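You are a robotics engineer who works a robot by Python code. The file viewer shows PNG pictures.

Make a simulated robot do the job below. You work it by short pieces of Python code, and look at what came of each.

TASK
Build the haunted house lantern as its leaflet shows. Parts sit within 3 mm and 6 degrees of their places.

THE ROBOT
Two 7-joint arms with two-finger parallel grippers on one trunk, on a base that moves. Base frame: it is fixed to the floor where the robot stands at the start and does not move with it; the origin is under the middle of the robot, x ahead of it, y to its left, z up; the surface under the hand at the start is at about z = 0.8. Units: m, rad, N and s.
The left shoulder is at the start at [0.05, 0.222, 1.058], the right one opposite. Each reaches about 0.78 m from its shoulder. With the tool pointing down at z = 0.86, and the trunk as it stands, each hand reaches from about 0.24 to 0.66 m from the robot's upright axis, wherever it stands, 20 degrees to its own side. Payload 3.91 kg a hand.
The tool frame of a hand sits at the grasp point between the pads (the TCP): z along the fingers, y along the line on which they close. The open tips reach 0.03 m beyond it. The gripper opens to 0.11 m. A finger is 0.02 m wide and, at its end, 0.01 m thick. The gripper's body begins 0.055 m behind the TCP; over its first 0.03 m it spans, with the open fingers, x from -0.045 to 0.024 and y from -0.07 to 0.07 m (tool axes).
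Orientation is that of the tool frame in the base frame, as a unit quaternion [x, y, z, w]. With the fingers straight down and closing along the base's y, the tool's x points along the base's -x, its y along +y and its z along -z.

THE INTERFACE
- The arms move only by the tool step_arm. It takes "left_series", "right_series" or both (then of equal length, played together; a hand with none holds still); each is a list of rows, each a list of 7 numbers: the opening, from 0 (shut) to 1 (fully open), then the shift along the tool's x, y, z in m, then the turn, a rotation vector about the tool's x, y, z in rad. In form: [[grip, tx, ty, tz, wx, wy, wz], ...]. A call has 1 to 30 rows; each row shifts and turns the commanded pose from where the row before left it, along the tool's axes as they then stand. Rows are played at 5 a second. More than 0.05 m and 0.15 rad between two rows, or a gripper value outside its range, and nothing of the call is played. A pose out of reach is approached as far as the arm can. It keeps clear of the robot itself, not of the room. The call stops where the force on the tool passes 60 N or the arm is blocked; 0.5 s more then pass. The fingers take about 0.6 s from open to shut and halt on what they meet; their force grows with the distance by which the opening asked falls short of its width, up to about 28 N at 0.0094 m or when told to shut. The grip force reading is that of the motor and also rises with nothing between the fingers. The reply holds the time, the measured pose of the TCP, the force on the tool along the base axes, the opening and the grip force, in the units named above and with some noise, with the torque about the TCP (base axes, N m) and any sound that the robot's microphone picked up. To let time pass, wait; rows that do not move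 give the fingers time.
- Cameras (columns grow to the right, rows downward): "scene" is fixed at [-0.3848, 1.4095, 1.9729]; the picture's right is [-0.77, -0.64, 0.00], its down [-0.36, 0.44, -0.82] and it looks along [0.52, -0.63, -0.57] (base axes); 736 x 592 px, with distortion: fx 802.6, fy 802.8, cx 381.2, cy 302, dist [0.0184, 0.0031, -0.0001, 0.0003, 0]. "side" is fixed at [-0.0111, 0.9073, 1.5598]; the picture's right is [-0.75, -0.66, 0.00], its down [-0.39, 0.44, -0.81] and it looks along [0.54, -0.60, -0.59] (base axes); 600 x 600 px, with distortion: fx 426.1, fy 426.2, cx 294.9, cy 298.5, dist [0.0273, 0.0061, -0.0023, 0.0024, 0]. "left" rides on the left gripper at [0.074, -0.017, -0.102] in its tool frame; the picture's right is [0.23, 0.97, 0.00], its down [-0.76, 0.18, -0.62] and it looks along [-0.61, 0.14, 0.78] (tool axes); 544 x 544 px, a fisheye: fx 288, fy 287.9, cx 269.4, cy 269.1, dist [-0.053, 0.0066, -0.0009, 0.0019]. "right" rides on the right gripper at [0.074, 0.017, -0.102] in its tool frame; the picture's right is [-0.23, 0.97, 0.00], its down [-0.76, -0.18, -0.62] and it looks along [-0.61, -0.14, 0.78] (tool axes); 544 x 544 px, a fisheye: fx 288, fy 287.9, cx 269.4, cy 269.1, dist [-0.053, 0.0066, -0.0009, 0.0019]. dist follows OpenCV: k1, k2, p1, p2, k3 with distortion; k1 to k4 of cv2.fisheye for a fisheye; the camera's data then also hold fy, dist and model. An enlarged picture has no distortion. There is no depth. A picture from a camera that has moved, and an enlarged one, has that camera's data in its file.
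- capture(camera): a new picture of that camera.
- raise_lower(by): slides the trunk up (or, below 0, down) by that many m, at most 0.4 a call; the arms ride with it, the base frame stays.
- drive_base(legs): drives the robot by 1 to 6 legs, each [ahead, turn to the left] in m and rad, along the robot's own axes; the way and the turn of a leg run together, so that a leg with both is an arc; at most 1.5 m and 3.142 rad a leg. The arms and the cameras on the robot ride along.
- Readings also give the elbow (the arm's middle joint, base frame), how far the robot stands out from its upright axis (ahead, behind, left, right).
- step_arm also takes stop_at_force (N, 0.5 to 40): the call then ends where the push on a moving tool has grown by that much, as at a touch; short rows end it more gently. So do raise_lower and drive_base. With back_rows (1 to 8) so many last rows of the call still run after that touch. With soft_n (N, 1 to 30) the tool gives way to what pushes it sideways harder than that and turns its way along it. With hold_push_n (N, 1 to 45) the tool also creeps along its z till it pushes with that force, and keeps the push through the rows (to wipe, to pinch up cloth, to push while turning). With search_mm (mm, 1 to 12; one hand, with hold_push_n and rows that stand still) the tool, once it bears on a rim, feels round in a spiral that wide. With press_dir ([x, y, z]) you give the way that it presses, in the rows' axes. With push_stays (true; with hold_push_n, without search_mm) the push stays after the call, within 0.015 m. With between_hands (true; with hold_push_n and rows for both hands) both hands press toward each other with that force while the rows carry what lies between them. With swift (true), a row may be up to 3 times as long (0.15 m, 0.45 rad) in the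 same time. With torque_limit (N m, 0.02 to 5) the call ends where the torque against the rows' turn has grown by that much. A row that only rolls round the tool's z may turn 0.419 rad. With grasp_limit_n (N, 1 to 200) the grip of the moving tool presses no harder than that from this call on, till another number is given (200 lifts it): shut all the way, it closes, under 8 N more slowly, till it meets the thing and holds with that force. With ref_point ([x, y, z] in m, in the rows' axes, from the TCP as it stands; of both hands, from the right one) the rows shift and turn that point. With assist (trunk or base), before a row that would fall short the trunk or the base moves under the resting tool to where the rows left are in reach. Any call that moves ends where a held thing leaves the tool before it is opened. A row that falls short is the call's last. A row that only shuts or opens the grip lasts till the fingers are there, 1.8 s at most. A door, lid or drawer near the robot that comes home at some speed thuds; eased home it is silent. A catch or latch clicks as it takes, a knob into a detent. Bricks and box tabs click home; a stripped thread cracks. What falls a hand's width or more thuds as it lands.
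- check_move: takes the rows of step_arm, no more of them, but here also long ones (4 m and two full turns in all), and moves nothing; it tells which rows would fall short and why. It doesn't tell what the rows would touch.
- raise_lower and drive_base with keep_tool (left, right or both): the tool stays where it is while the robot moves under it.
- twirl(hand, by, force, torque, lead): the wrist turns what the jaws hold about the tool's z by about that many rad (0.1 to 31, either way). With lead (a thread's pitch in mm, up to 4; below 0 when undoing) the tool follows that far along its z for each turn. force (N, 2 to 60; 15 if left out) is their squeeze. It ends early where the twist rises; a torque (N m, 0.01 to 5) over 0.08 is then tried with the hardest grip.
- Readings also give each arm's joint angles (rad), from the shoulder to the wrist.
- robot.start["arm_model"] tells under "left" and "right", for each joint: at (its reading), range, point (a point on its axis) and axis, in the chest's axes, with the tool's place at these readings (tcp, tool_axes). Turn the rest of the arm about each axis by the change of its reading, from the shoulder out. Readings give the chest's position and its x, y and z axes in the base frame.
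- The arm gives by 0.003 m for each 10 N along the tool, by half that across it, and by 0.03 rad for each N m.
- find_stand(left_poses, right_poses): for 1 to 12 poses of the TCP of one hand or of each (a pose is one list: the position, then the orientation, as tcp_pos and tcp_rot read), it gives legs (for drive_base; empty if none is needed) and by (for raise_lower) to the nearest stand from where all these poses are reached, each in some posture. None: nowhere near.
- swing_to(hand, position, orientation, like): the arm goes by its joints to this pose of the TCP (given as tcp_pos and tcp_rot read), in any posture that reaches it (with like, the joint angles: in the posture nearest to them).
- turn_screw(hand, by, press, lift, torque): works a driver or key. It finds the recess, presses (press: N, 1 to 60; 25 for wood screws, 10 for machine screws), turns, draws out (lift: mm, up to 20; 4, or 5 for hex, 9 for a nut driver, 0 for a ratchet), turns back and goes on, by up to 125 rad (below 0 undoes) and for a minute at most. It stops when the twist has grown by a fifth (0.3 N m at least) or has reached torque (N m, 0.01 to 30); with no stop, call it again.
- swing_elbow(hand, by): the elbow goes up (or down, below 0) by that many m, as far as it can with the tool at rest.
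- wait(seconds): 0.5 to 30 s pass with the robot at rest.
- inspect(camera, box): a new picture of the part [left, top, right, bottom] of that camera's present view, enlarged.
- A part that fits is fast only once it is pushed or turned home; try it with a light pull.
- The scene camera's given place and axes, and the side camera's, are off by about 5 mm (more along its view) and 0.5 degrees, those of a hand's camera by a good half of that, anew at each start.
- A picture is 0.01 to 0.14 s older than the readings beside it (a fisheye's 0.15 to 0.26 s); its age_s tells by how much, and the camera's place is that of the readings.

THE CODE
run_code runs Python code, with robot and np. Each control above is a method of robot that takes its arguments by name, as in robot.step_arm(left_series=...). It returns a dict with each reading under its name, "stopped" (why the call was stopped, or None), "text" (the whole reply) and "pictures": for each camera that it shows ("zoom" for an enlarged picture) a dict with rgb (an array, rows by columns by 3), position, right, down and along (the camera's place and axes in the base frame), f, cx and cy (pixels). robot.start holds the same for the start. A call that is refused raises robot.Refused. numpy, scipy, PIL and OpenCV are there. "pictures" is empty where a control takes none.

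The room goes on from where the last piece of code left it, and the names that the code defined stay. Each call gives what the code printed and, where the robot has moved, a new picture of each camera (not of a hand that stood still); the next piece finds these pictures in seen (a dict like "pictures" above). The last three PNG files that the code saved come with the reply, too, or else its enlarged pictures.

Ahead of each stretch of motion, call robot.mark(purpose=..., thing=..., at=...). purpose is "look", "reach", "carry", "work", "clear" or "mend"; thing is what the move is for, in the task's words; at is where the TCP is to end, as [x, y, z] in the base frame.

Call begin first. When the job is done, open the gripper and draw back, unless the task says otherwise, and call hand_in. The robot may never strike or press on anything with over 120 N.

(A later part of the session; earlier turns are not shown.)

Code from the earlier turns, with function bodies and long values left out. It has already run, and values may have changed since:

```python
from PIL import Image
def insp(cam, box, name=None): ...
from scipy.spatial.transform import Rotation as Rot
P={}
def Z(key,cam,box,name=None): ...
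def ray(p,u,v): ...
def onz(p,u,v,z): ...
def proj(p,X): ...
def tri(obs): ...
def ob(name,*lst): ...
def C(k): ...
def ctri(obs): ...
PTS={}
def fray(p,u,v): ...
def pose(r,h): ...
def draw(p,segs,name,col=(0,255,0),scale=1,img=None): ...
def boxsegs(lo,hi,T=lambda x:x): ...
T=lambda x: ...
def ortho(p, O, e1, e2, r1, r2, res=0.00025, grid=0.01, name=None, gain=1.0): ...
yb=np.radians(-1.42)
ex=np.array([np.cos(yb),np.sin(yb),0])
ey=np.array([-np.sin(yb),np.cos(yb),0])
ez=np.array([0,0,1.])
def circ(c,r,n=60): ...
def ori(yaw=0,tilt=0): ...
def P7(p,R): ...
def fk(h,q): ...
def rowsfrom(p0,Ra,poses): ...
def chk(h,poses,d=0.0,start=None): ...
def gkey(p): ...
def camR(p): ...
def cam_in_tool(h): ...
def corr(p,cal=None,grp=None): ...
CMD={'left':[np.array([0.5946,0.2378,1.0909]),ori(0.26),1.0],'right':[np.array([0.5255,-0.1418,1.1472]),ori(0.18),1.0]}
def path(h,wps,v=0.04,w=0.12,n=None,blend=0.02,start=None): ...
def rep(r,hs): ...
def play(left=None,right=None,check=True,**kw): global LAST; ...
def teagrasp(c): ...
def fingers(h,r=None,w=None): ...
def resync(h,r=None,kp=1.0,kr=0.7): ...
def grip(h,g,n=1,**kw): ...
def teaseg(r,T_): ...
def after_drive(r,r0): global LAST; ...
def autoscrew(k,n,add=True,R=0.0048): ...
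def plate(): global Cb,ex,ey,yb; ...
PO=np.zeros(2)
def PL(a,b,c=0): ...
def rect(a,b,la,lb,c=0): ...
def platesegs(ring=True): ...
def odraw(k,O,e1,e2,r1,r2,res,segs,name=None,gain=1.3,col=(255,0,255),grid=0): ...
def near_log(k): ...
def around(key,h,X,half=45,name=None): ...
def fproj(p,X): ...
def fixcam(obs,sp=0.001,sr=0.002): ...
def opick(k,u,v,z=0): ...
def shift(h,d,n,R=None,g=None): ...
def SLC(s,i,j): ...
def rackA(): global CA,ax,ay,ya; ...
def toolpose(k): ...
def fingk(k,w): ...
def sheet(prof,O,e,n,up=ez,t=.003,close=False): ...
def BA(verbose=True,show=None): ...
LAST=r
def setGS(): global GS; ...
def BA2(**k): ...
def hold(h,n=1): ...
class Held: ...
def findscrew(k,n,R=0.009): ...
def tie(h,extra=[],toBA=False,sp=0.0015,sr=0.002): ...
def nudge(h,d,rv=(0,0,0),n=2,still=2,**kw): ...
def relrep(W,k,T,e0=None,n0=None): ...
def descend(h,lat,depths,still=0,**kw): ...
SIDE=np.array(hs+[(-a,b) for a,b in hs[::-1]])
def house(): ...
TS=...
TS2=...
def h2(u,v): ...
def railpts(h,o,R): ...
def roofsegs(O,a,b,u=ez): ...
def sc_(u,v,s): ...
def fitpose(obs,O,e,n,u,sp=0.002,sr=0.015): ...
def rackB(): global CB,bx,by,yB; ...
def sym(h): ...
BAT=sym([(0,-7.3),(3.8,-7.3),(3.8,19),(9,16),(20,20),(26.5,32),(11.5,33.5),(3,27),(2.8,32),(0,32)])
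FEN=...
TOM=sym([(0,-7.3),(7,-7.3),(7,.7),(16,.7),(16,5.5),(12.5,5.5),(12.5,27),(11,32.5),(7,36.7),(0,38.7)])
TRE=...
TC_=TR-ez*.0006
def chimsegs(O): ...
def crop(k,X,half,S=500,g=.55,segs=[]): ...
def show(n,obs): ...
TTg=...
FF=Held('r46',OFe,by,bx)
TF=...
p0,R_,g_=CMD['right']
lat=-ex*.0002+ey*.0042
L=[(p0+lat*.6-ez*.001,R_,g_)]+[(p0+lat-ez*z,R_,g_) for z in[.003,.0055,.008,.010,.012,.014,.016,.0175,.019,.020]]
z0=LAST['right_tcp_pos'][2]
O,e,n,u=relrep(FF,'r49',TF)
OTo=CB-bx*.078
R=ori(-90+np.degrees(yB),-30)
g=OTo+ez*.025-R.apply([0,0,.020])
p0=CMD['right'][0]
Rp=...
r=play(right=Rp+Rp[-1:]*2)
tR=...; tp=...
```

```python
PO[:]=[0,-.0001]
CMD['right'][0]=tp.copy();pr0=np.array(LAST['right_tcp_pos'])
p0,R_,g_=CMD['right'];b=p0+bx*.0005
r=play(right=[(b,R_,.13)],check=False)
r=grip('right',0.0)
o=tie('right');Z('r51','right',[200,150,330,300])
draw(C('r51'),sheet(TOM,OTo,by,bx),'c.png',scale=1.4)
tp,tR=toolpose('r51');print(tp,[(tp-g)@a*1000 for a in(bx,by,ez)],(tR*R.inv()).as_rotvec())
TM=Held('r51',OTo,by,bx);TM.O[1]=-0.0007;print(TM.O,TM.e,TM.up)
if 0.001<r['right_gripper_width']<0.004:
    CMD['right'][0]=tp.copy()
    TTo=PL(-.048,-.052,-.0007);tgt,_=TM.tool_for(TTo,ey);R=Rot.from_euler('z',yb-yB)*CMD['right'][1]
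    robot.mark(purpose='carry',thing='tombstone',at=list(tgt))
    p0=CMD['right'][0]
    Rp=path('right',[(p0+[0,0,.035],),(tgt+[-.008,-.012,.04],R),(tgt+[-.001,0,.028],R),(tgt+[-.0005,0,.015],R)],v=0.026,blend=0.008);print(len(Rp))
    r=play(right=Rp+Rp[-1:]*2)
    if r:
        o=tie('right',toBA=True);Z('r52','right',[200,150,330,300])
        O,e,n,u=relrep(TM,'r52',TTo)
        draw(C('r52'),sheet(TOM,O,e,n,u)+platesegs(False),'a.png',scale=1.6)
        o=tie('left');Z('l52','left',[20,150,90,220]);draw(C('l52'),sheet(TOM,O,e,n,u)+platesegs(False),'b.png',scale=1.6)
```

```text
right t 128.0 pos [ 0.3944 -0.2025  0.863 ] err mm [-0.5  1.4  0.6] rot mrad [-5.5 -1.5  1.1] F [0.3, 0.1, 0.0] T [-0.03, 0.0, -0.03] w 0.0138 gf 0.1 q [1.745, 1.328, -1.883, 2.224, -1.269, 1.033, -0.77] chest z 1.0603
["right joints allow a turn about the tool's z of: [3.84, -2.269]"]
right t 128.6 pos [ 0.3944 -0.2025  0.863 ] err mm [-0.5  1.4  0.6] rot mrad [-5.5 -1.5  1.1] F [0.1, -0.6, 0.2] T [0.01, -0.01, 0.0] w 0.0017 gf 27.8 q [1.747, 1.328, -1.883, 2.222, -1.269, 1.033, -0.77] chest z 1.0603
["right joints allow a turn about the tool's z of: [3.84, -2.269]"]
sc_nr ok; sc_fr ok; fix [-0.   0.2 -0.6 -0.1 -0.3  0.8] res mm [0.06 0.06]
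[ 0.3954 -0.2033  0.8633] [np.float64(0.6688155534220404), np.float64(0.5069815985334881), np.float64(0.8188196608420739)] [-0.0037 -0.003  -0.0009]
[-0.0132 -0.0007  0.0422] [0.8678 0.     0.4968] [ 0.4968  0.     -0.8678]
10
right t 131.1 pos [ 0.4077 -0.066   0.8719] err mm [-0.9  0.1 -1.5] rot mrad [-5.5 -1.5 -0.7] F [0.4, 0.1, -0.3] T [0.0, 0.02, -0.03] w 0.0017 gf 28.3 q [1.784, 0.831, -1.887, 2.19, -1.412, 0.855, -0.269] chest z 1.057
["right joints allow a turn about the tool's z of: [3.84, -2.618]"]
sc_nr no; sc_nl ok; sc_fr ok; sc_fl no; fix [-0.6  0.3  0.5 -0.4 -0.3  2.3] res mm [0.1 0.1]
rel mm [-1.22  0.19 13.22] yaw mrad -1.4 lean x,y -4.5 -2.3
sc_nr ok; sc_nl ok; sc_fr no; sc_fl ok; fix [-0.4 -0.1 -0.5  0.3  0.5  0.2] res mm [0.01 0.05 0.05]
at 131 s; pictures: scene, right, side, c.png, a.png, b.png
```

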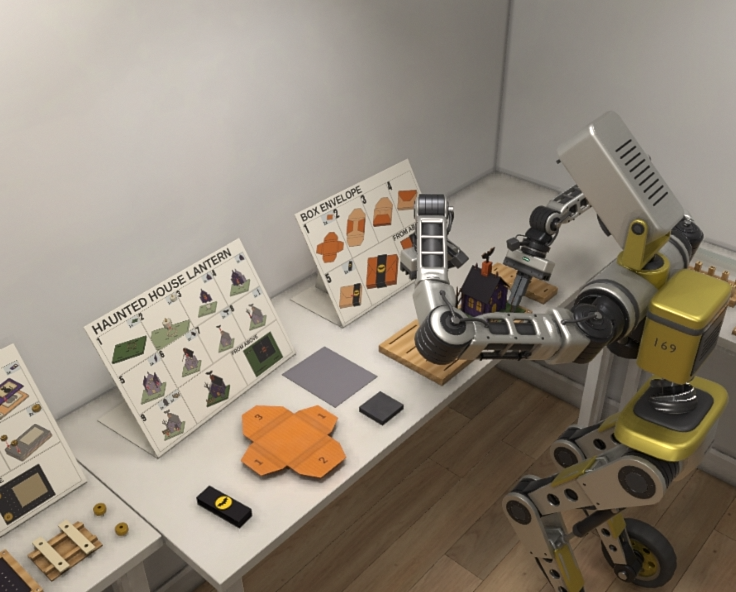

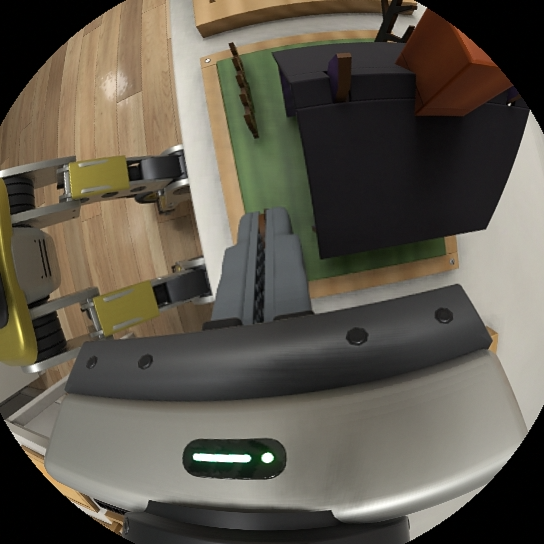

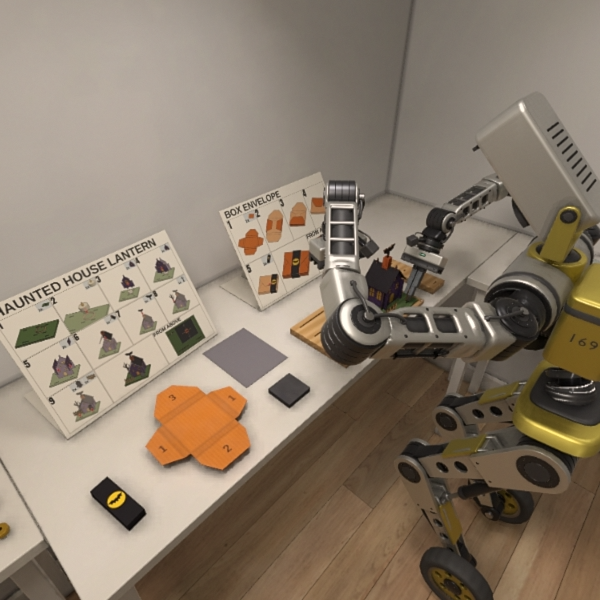

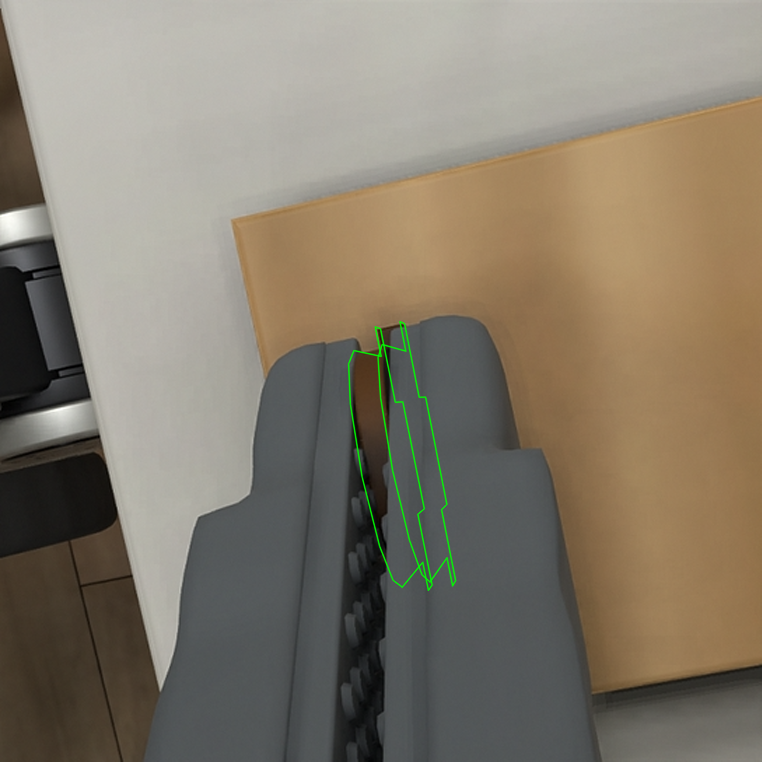

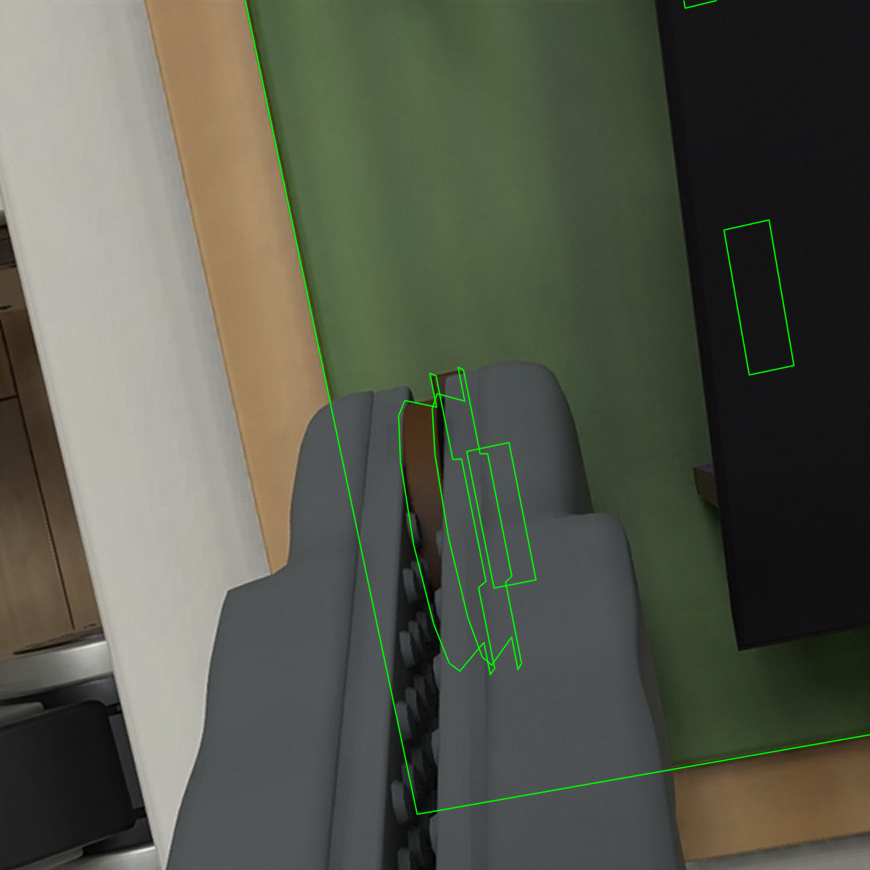

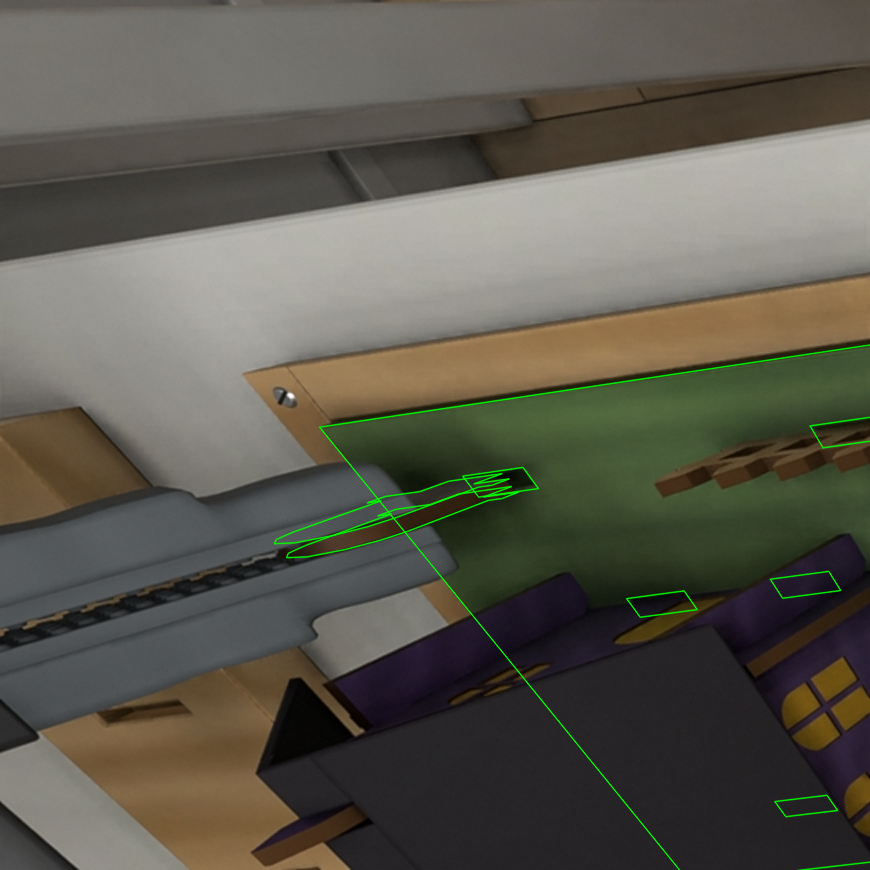

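```python
z0=LAST['right_tcp_pos'][2]
r=descend('right',ex*.0008-ey*.0001,[.001,.003,.005,.007,.009,.011,.013,.0145,.016,.0175],stop_at_force=6)
print('sank',z0-r['right_tcp_pos'][2])
o=tie('right');Z('r53','right',[200,150,330,300])
O,e,n,u=relrep(TM,'r53',TTo)
o=tie('left');Z('l53','left',[20,150,90,220]);Image.fromarray((255*(P['l53']['rgb']/255.)**.6).astype(np.uint8)).resize((800,800),Image.BICUBIC).save('b.png')
```

```text
right t 132.8 pos [ 0.4097 -0.0648  0.8667] err mm [ 0.3  1.4 10.8] rot mrad [-5.5 -1.5 -0.7] F [-0.4, -0.6, 0.0] T [0.01, -0.01, 0.01] w 0.0017 gf 28.2 q [1.772, 0.829, -1.888, 2.178, -1.417, 0.852, -0.278] chest z 1.0569
STOPPED stopped in row 6 (right hand): the force on the tool changed by as much as was asked; the commanded pose now lies on the row's line, as far along as the tool got
["right joints allow a turn about the tool's z of: [3.665, -2.618]", "stopped in row 6 (right hand): the force on the tool changed by as much as was asked; the commanded pose now lies on the row's line, as far along as the tool got"]
sank 0.005199999999999982
sc_nr no; sc_nl ok; sc_fr ok; sc_fl no; fix [ 0.1  0.4 -0.1 -0.2 -0.2  1.1] res mm [0.05 0.05]
rel mm [ 1.36 -0.25  8.77] yaw mrad -2.8 lean x,y -4.2 0.5
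sc_nr ok; sc_nl ok; sc_fr no; sc_fl ok; fix [-0.2 -0.2 -0.7  0.4  0.4  0.5] res mm [0.02 0.06 0.04]
at 133 s; pictures: scene, right, side, b.png
```

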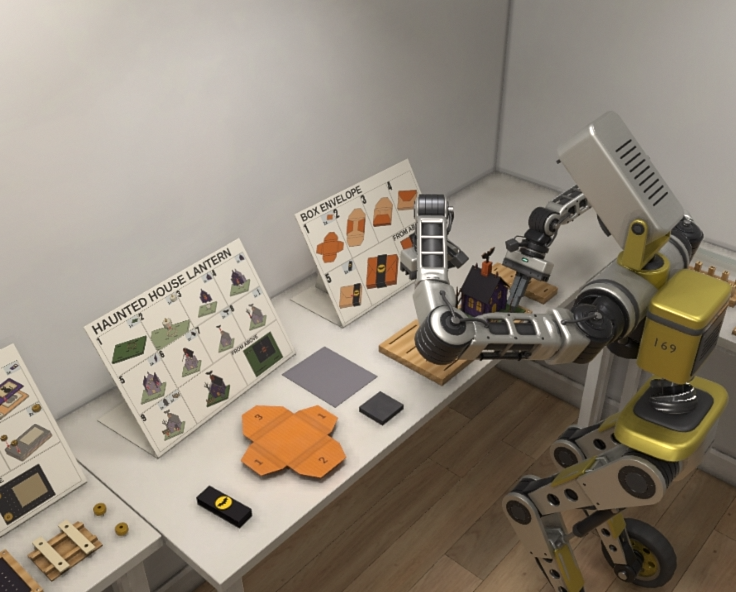

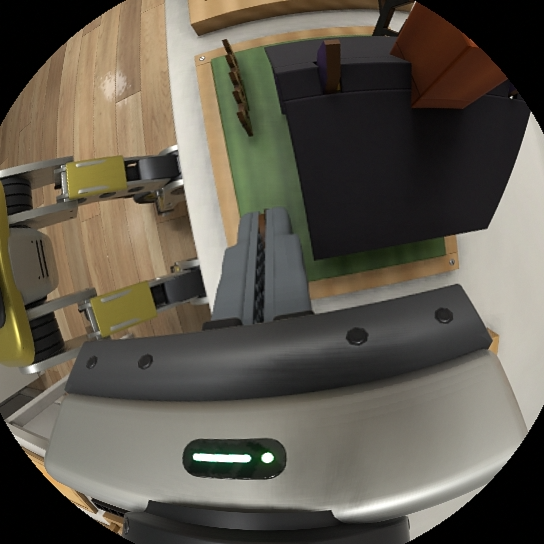

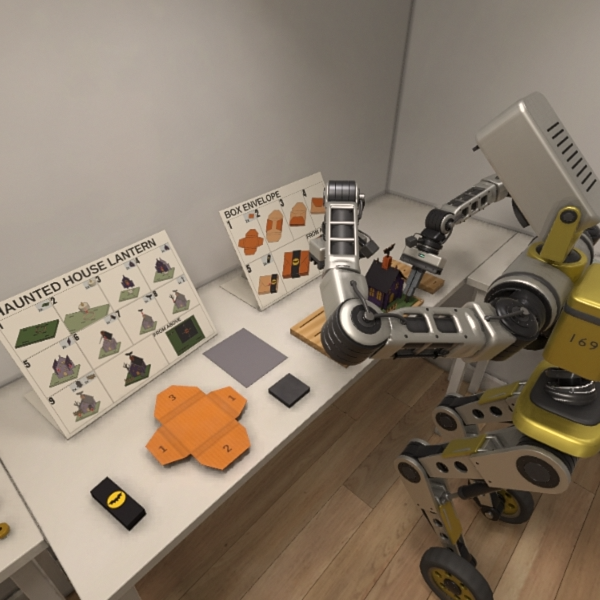

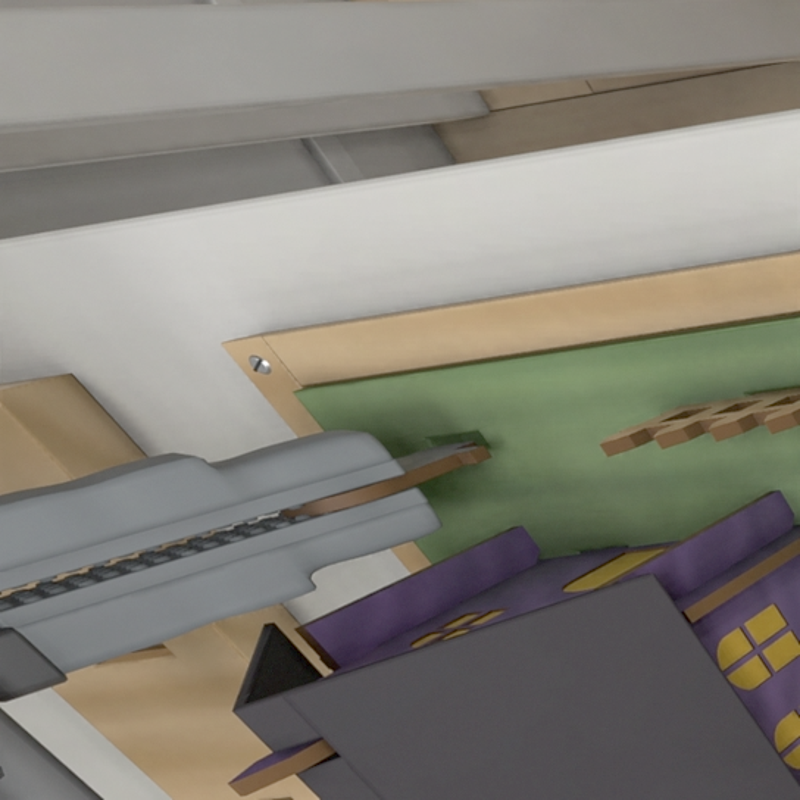

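```python
z0=LAST['right_tcp_pos'][2]
p0,R_,g_=CMD['right']
L=[(p0-ex*.0007,R_,g_),(p0-ex*.0013-ez*.0005,R_,g_)]+[(p0-ex*.0013-ez*z,R_,g_) for z in[.0015,.003,.005,.007,.009,.0105,.012,.013]]
r=play(right=L,check=False,stop_at_force=6)
if r['stopped']: CMD['right'][1]=R_;CMD['right'][0]=np.r_[L[-1][0][:2],CMD['right'][0][2]]
print('sank',z0-r['right_tcp_pos'][2])
o=tie('right');Z('r54','right',[200,150,330,300])
O,e,n,u=relrep(TM,'r54',TTo)
o=tie('left');Z('l54','left',[20,150,90,220]);Image.fromarray((255*(P['l54']['rgb']/255.)**.6).astype(np.uint8)).resize((800,800),Image.BICUBIC).save('b.png')
```

```text
right t 135.4 pos [ 0.4081 -0.0651  0.8587] err mm [0. 1. 5.] rot mrad [-5.5 -1.5 -0.7] F [0.6, -0.3, 0.5] T [0.04, -0.02, 0.0] w 0.0017 gf 28.1 q [1.751, 0.826, -1.897, 2.182, -1.449, 0.836, -0.265] chest z 1.0569
STOPPED stopped in row 10 (right hand): the force on the tool changed by as much as was asked; the commanded pose now lies on the row's line, as far along as the tool got
["right joints allow a turn about the tool's z of: [3.665, -2.618]", "stopped in row 10 (right hand): the force on the tool changed by as much as was asked; the commanded pose now lies on the row's line, as far along as the tool got"]
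sank 0.008000000000000007
sc_nr no; sc_nl ok; sc_fr ok; sc_fl no; fix [ 0.7  0.8  0.2 -0.1 -0.2  0.7] res mm [0.02 0.04]
rel mm [-0.54  0.13  0.24] yaw mrad -2.0 lean x,y -3.1 -1.5
sc_nr ok; sc_nl ok; sc_fr no; sc_fl ok; fix [-0.2 -0.2 -0.7  0.4  0.4  0.3] res mm [0.02 0.06 0.05]
at 135 s; pictures: scene, right, side, b.png
```

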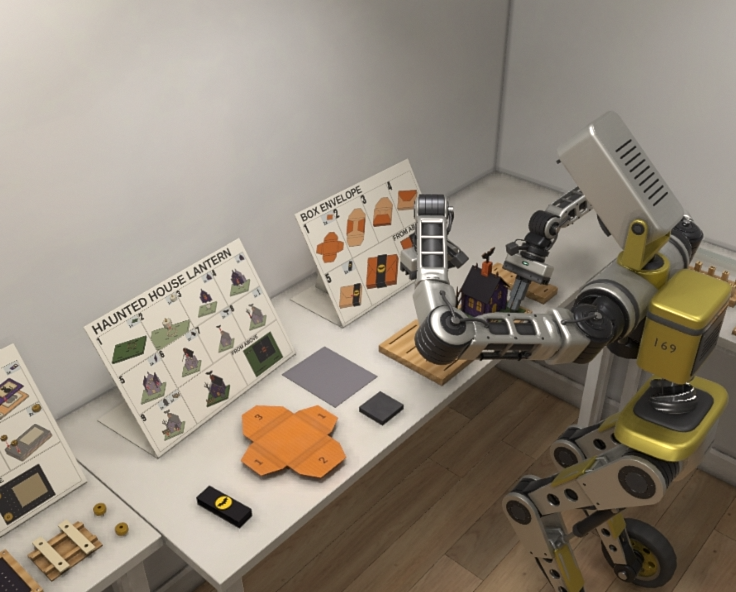

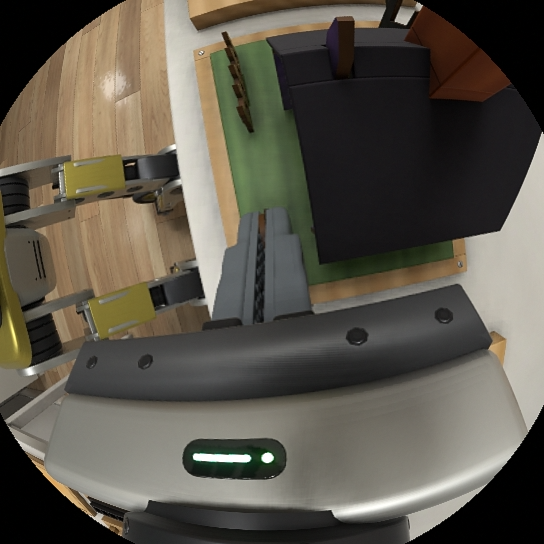

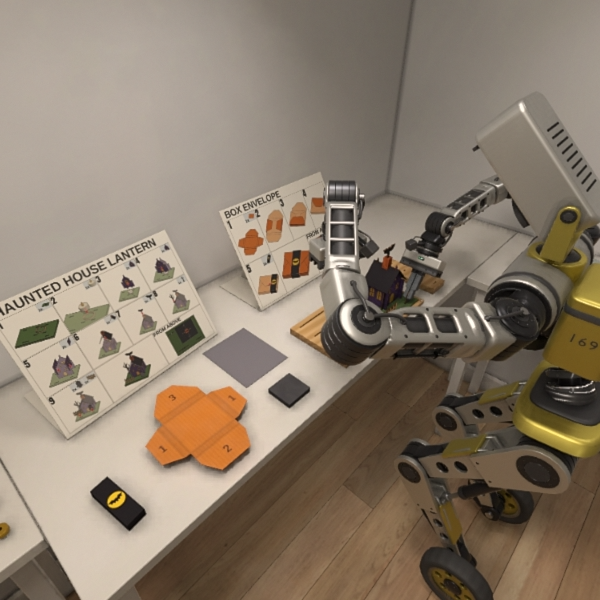

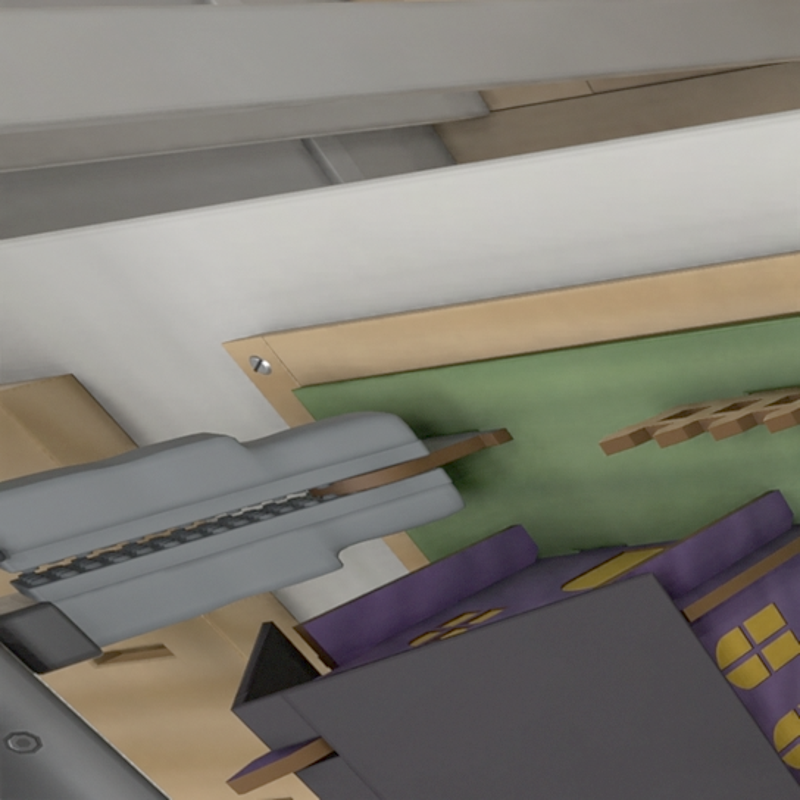

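```python
tp,tR=toolpose('r54');CMD['right'][0]=tp.copy()
robot.mark(purpose='clear',thing='tombstone',at=[0.42,-0.24,1.04])
r=grip('right',0.10)
p0,R_,_=CMD['right'];zt=R_.apply([0,0,1])
Rp=path('right',[(p0-zt*.045,R_,.10),(p0-zt*.10+[0,-.02,0],ori(-85,-24),.3),([.42,-.24,1.04],ori(0),1.0)],v=0.035,w=0.135,blend=0.012);print(len(Rp))
Lp=[(CMD['left'][0],CMD['left'][1],float(g)) for g in np.linspace(CMD['left'][2],1.0,len(Rp))]
r=play(Lp+Lp[-1:]*2,Rp+Rp[-1:]*2)
PO[:]=[0,-.0001]
def full():
    s=house()+roofsegs(TC_,ex,ey)+sheet(SIDE,TS,ex,ey)+sheet(SIDE,TS2,ex,ey)+sheet(BAT,TC_-ez*.0008,ey,ex)+sheet(TRE,TTg,ey,ex)+sheet(FEN,TF,ey,ex)+sheet(TOM,TTo,ey,ex);return s
o=tie('right');o=tie('left')
around('r55','right',PL(0,0,.07),70,'a.png');around('l55','left',PL(0,0,.07),70,'b.png');Z('s55','scene',[440,240,540,330],'c.png')
```

```text
right t 136.1 pos [ 0.408  -0.0651  0.8586] err mm [-0.4  0.9 -0. ] rot mrad [-5.5 -1.5 -0.7] F [0.3, 0.8, 0.0] T [0.02, 0.02, -0.01] w 0.0111 gf 0.1 q [1.751, 0.826, -1.897, 2.182, -1.449, 0.836, -0.265] chest z 1.0569
["right joints allow a turn about the tool's z of: [3.665, -2.618]"]
17
left t 140.1 pos [0.4367 0.2707 1.0413] err mm [-3.3  0.7  1.3] rot mrad [-4.3 -1.2  3.7] F [-0.4, 0.7, 0.0] T [-0.02, 0.0, -0.02] w 0.1099 gf 0.1 q [1.981, 1.052, -1.484, 1.887, -1.22, 1.916, -2.616] chest z 1.0575
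right t 140.1 pos [ 0.42   -0.2393  1.0417] err mm [0.  0.7 1.7] rot mrad [-6. -2. -2.] F [0.1, -0.4, -0.2] T [-0.01, 0.0, 0.0] w 0.1084 gf 0.1 q [2.051, 1.011, -1.541, 1.97, -1.157, 1.868, -2.108] chest z 1.0575
["left joints allow a turn about the tool's z of: [0.349, -5.76]", "right joints allow a turn about the tool's z of: [5.411, -0.873]"]
sc_nr ok; sc_nl ok; sc_fr no; sc_fl no; fix [-0.   0.9  0.7  0.5  0.1  2.8] res mm [0.15 0.15]
sc_nr ok; sc_nl ok; sc_fr no; sc_fl no; fix [-0.4 -0.3 -0.4  0.3  0.1 -0.1] res mm [0.02 0.03]
at 140 s; pictures: scene, right, left, side, a.png, b.png, c.png
```

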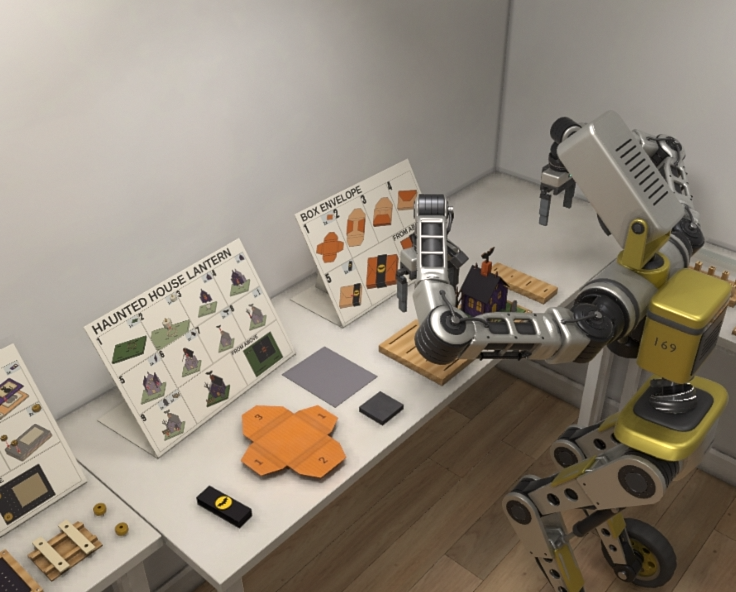

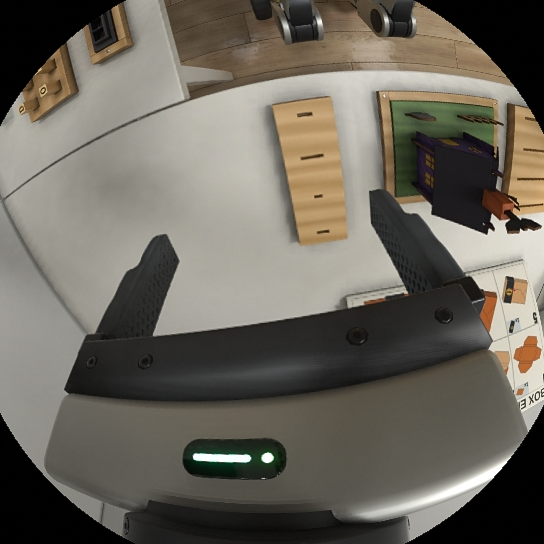

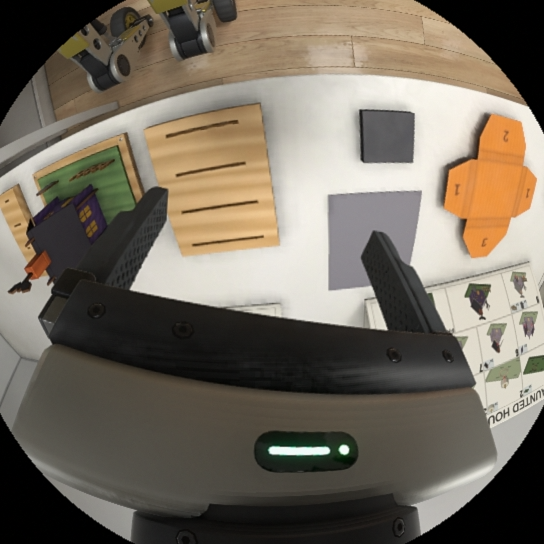

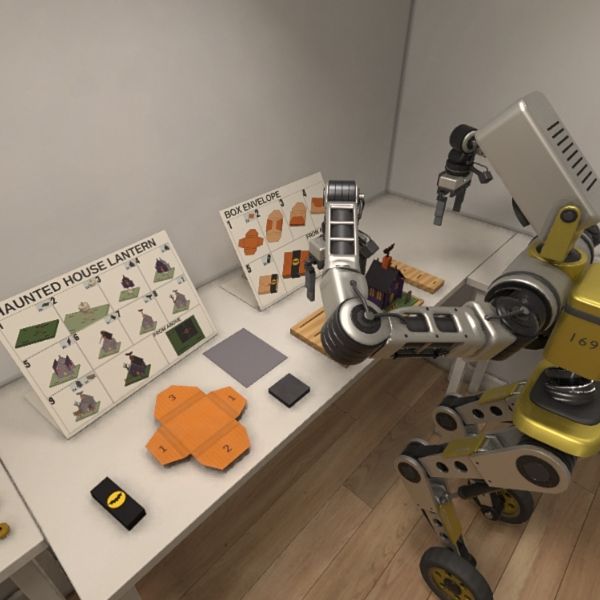

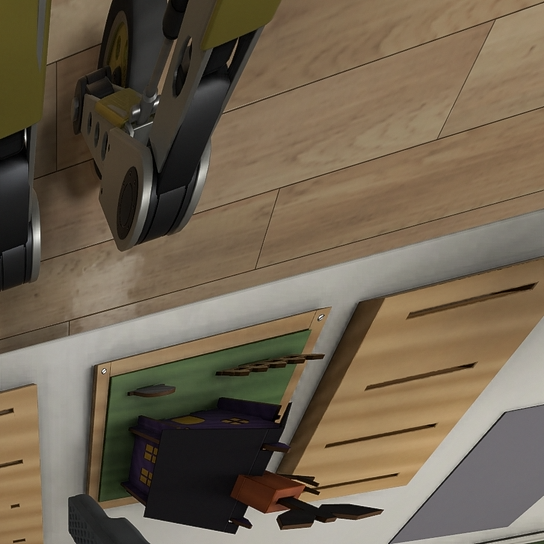

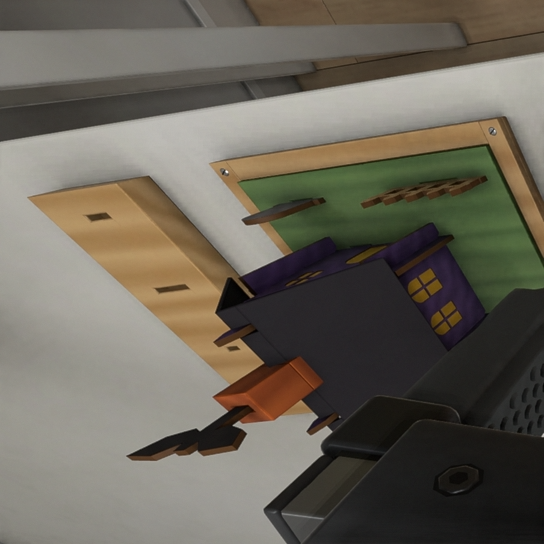

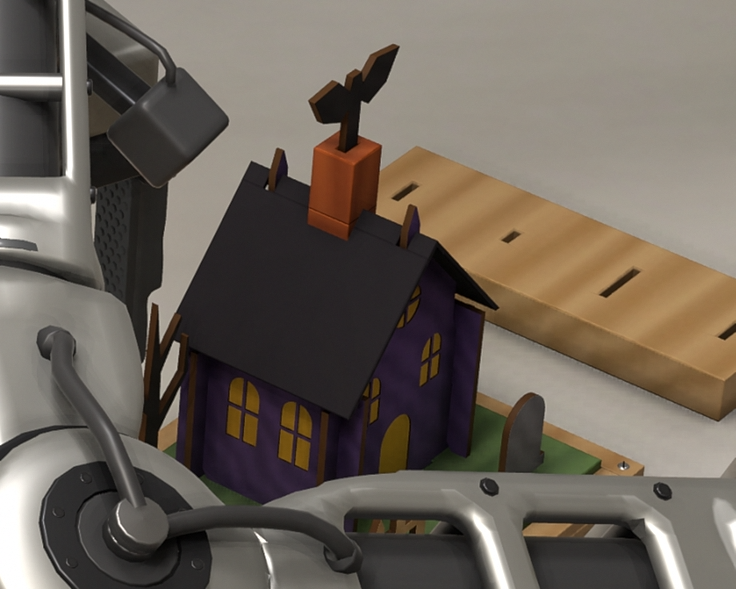

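```python
from PIL import Image
r=robot.capture(camera="scene")
p=r["pictures"]["scene"]
def proj(p,X):
    d=np.array(X)-np.array(p["position"])
    z=d@np.array(p["along"])
    return p["cx"]+p["f"]*(d@np.array(p["right"]))/z, p["cy"]+p["f"]*(d@np.array(p["down"]))/z
Image.fromarray(np.asarray(p["rgb"]).astype(np.uint8)).save("final_scene.png")
r2=robot.capture(camera="side")
p2=r2["pictures"]["side"]
Image.fromarray(np.asarray(p2["rgb"]).astype(np.uint8)).save("final_side.png")
u,v=proj(p,[0.52,0.0,0.86])
print(u,v)
z=robot.inspect(camera="scene",box=[int(u-90),int(v-80),int(u+90),int(v+80)])
Image.fromarray(np.asarray(z["pictures"]["zoom"]["rgb"]).astype(np.uint8)).save("final_zoom.png")
```

```text
463.2448193884641 288.38890505325065
at 140 s; pictures: final_scene.png, final_side.png, final_zoom.png
```

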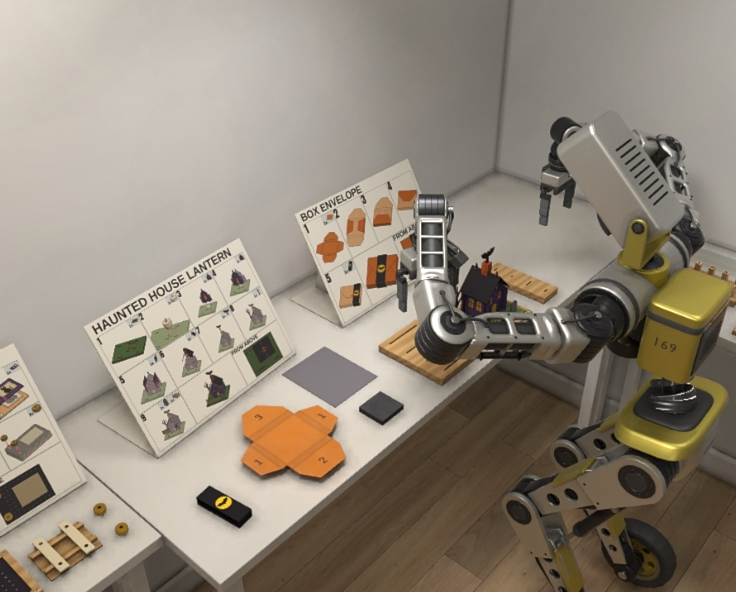

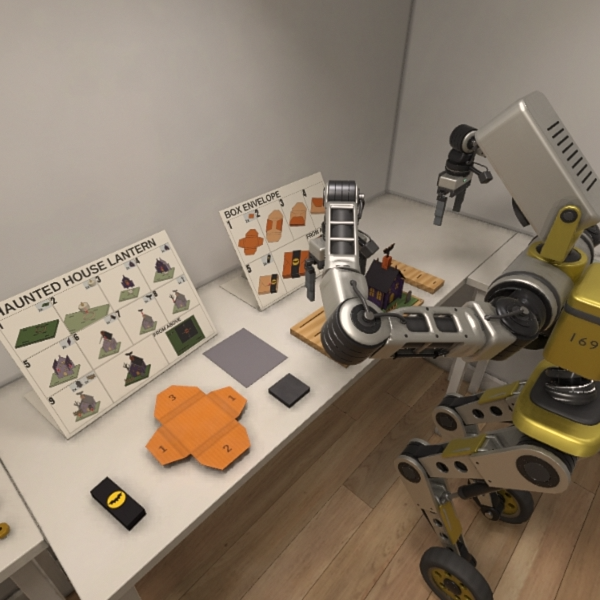

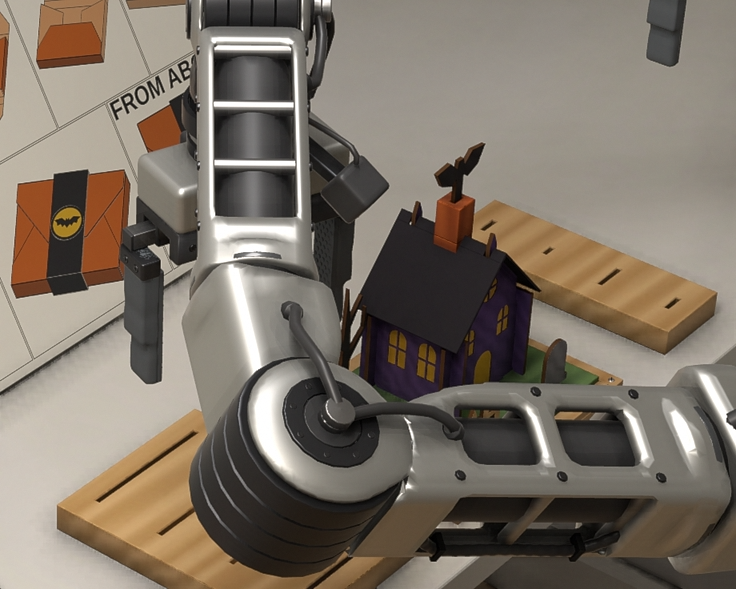

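Request:
hand_in()

```text
Handed in.
```

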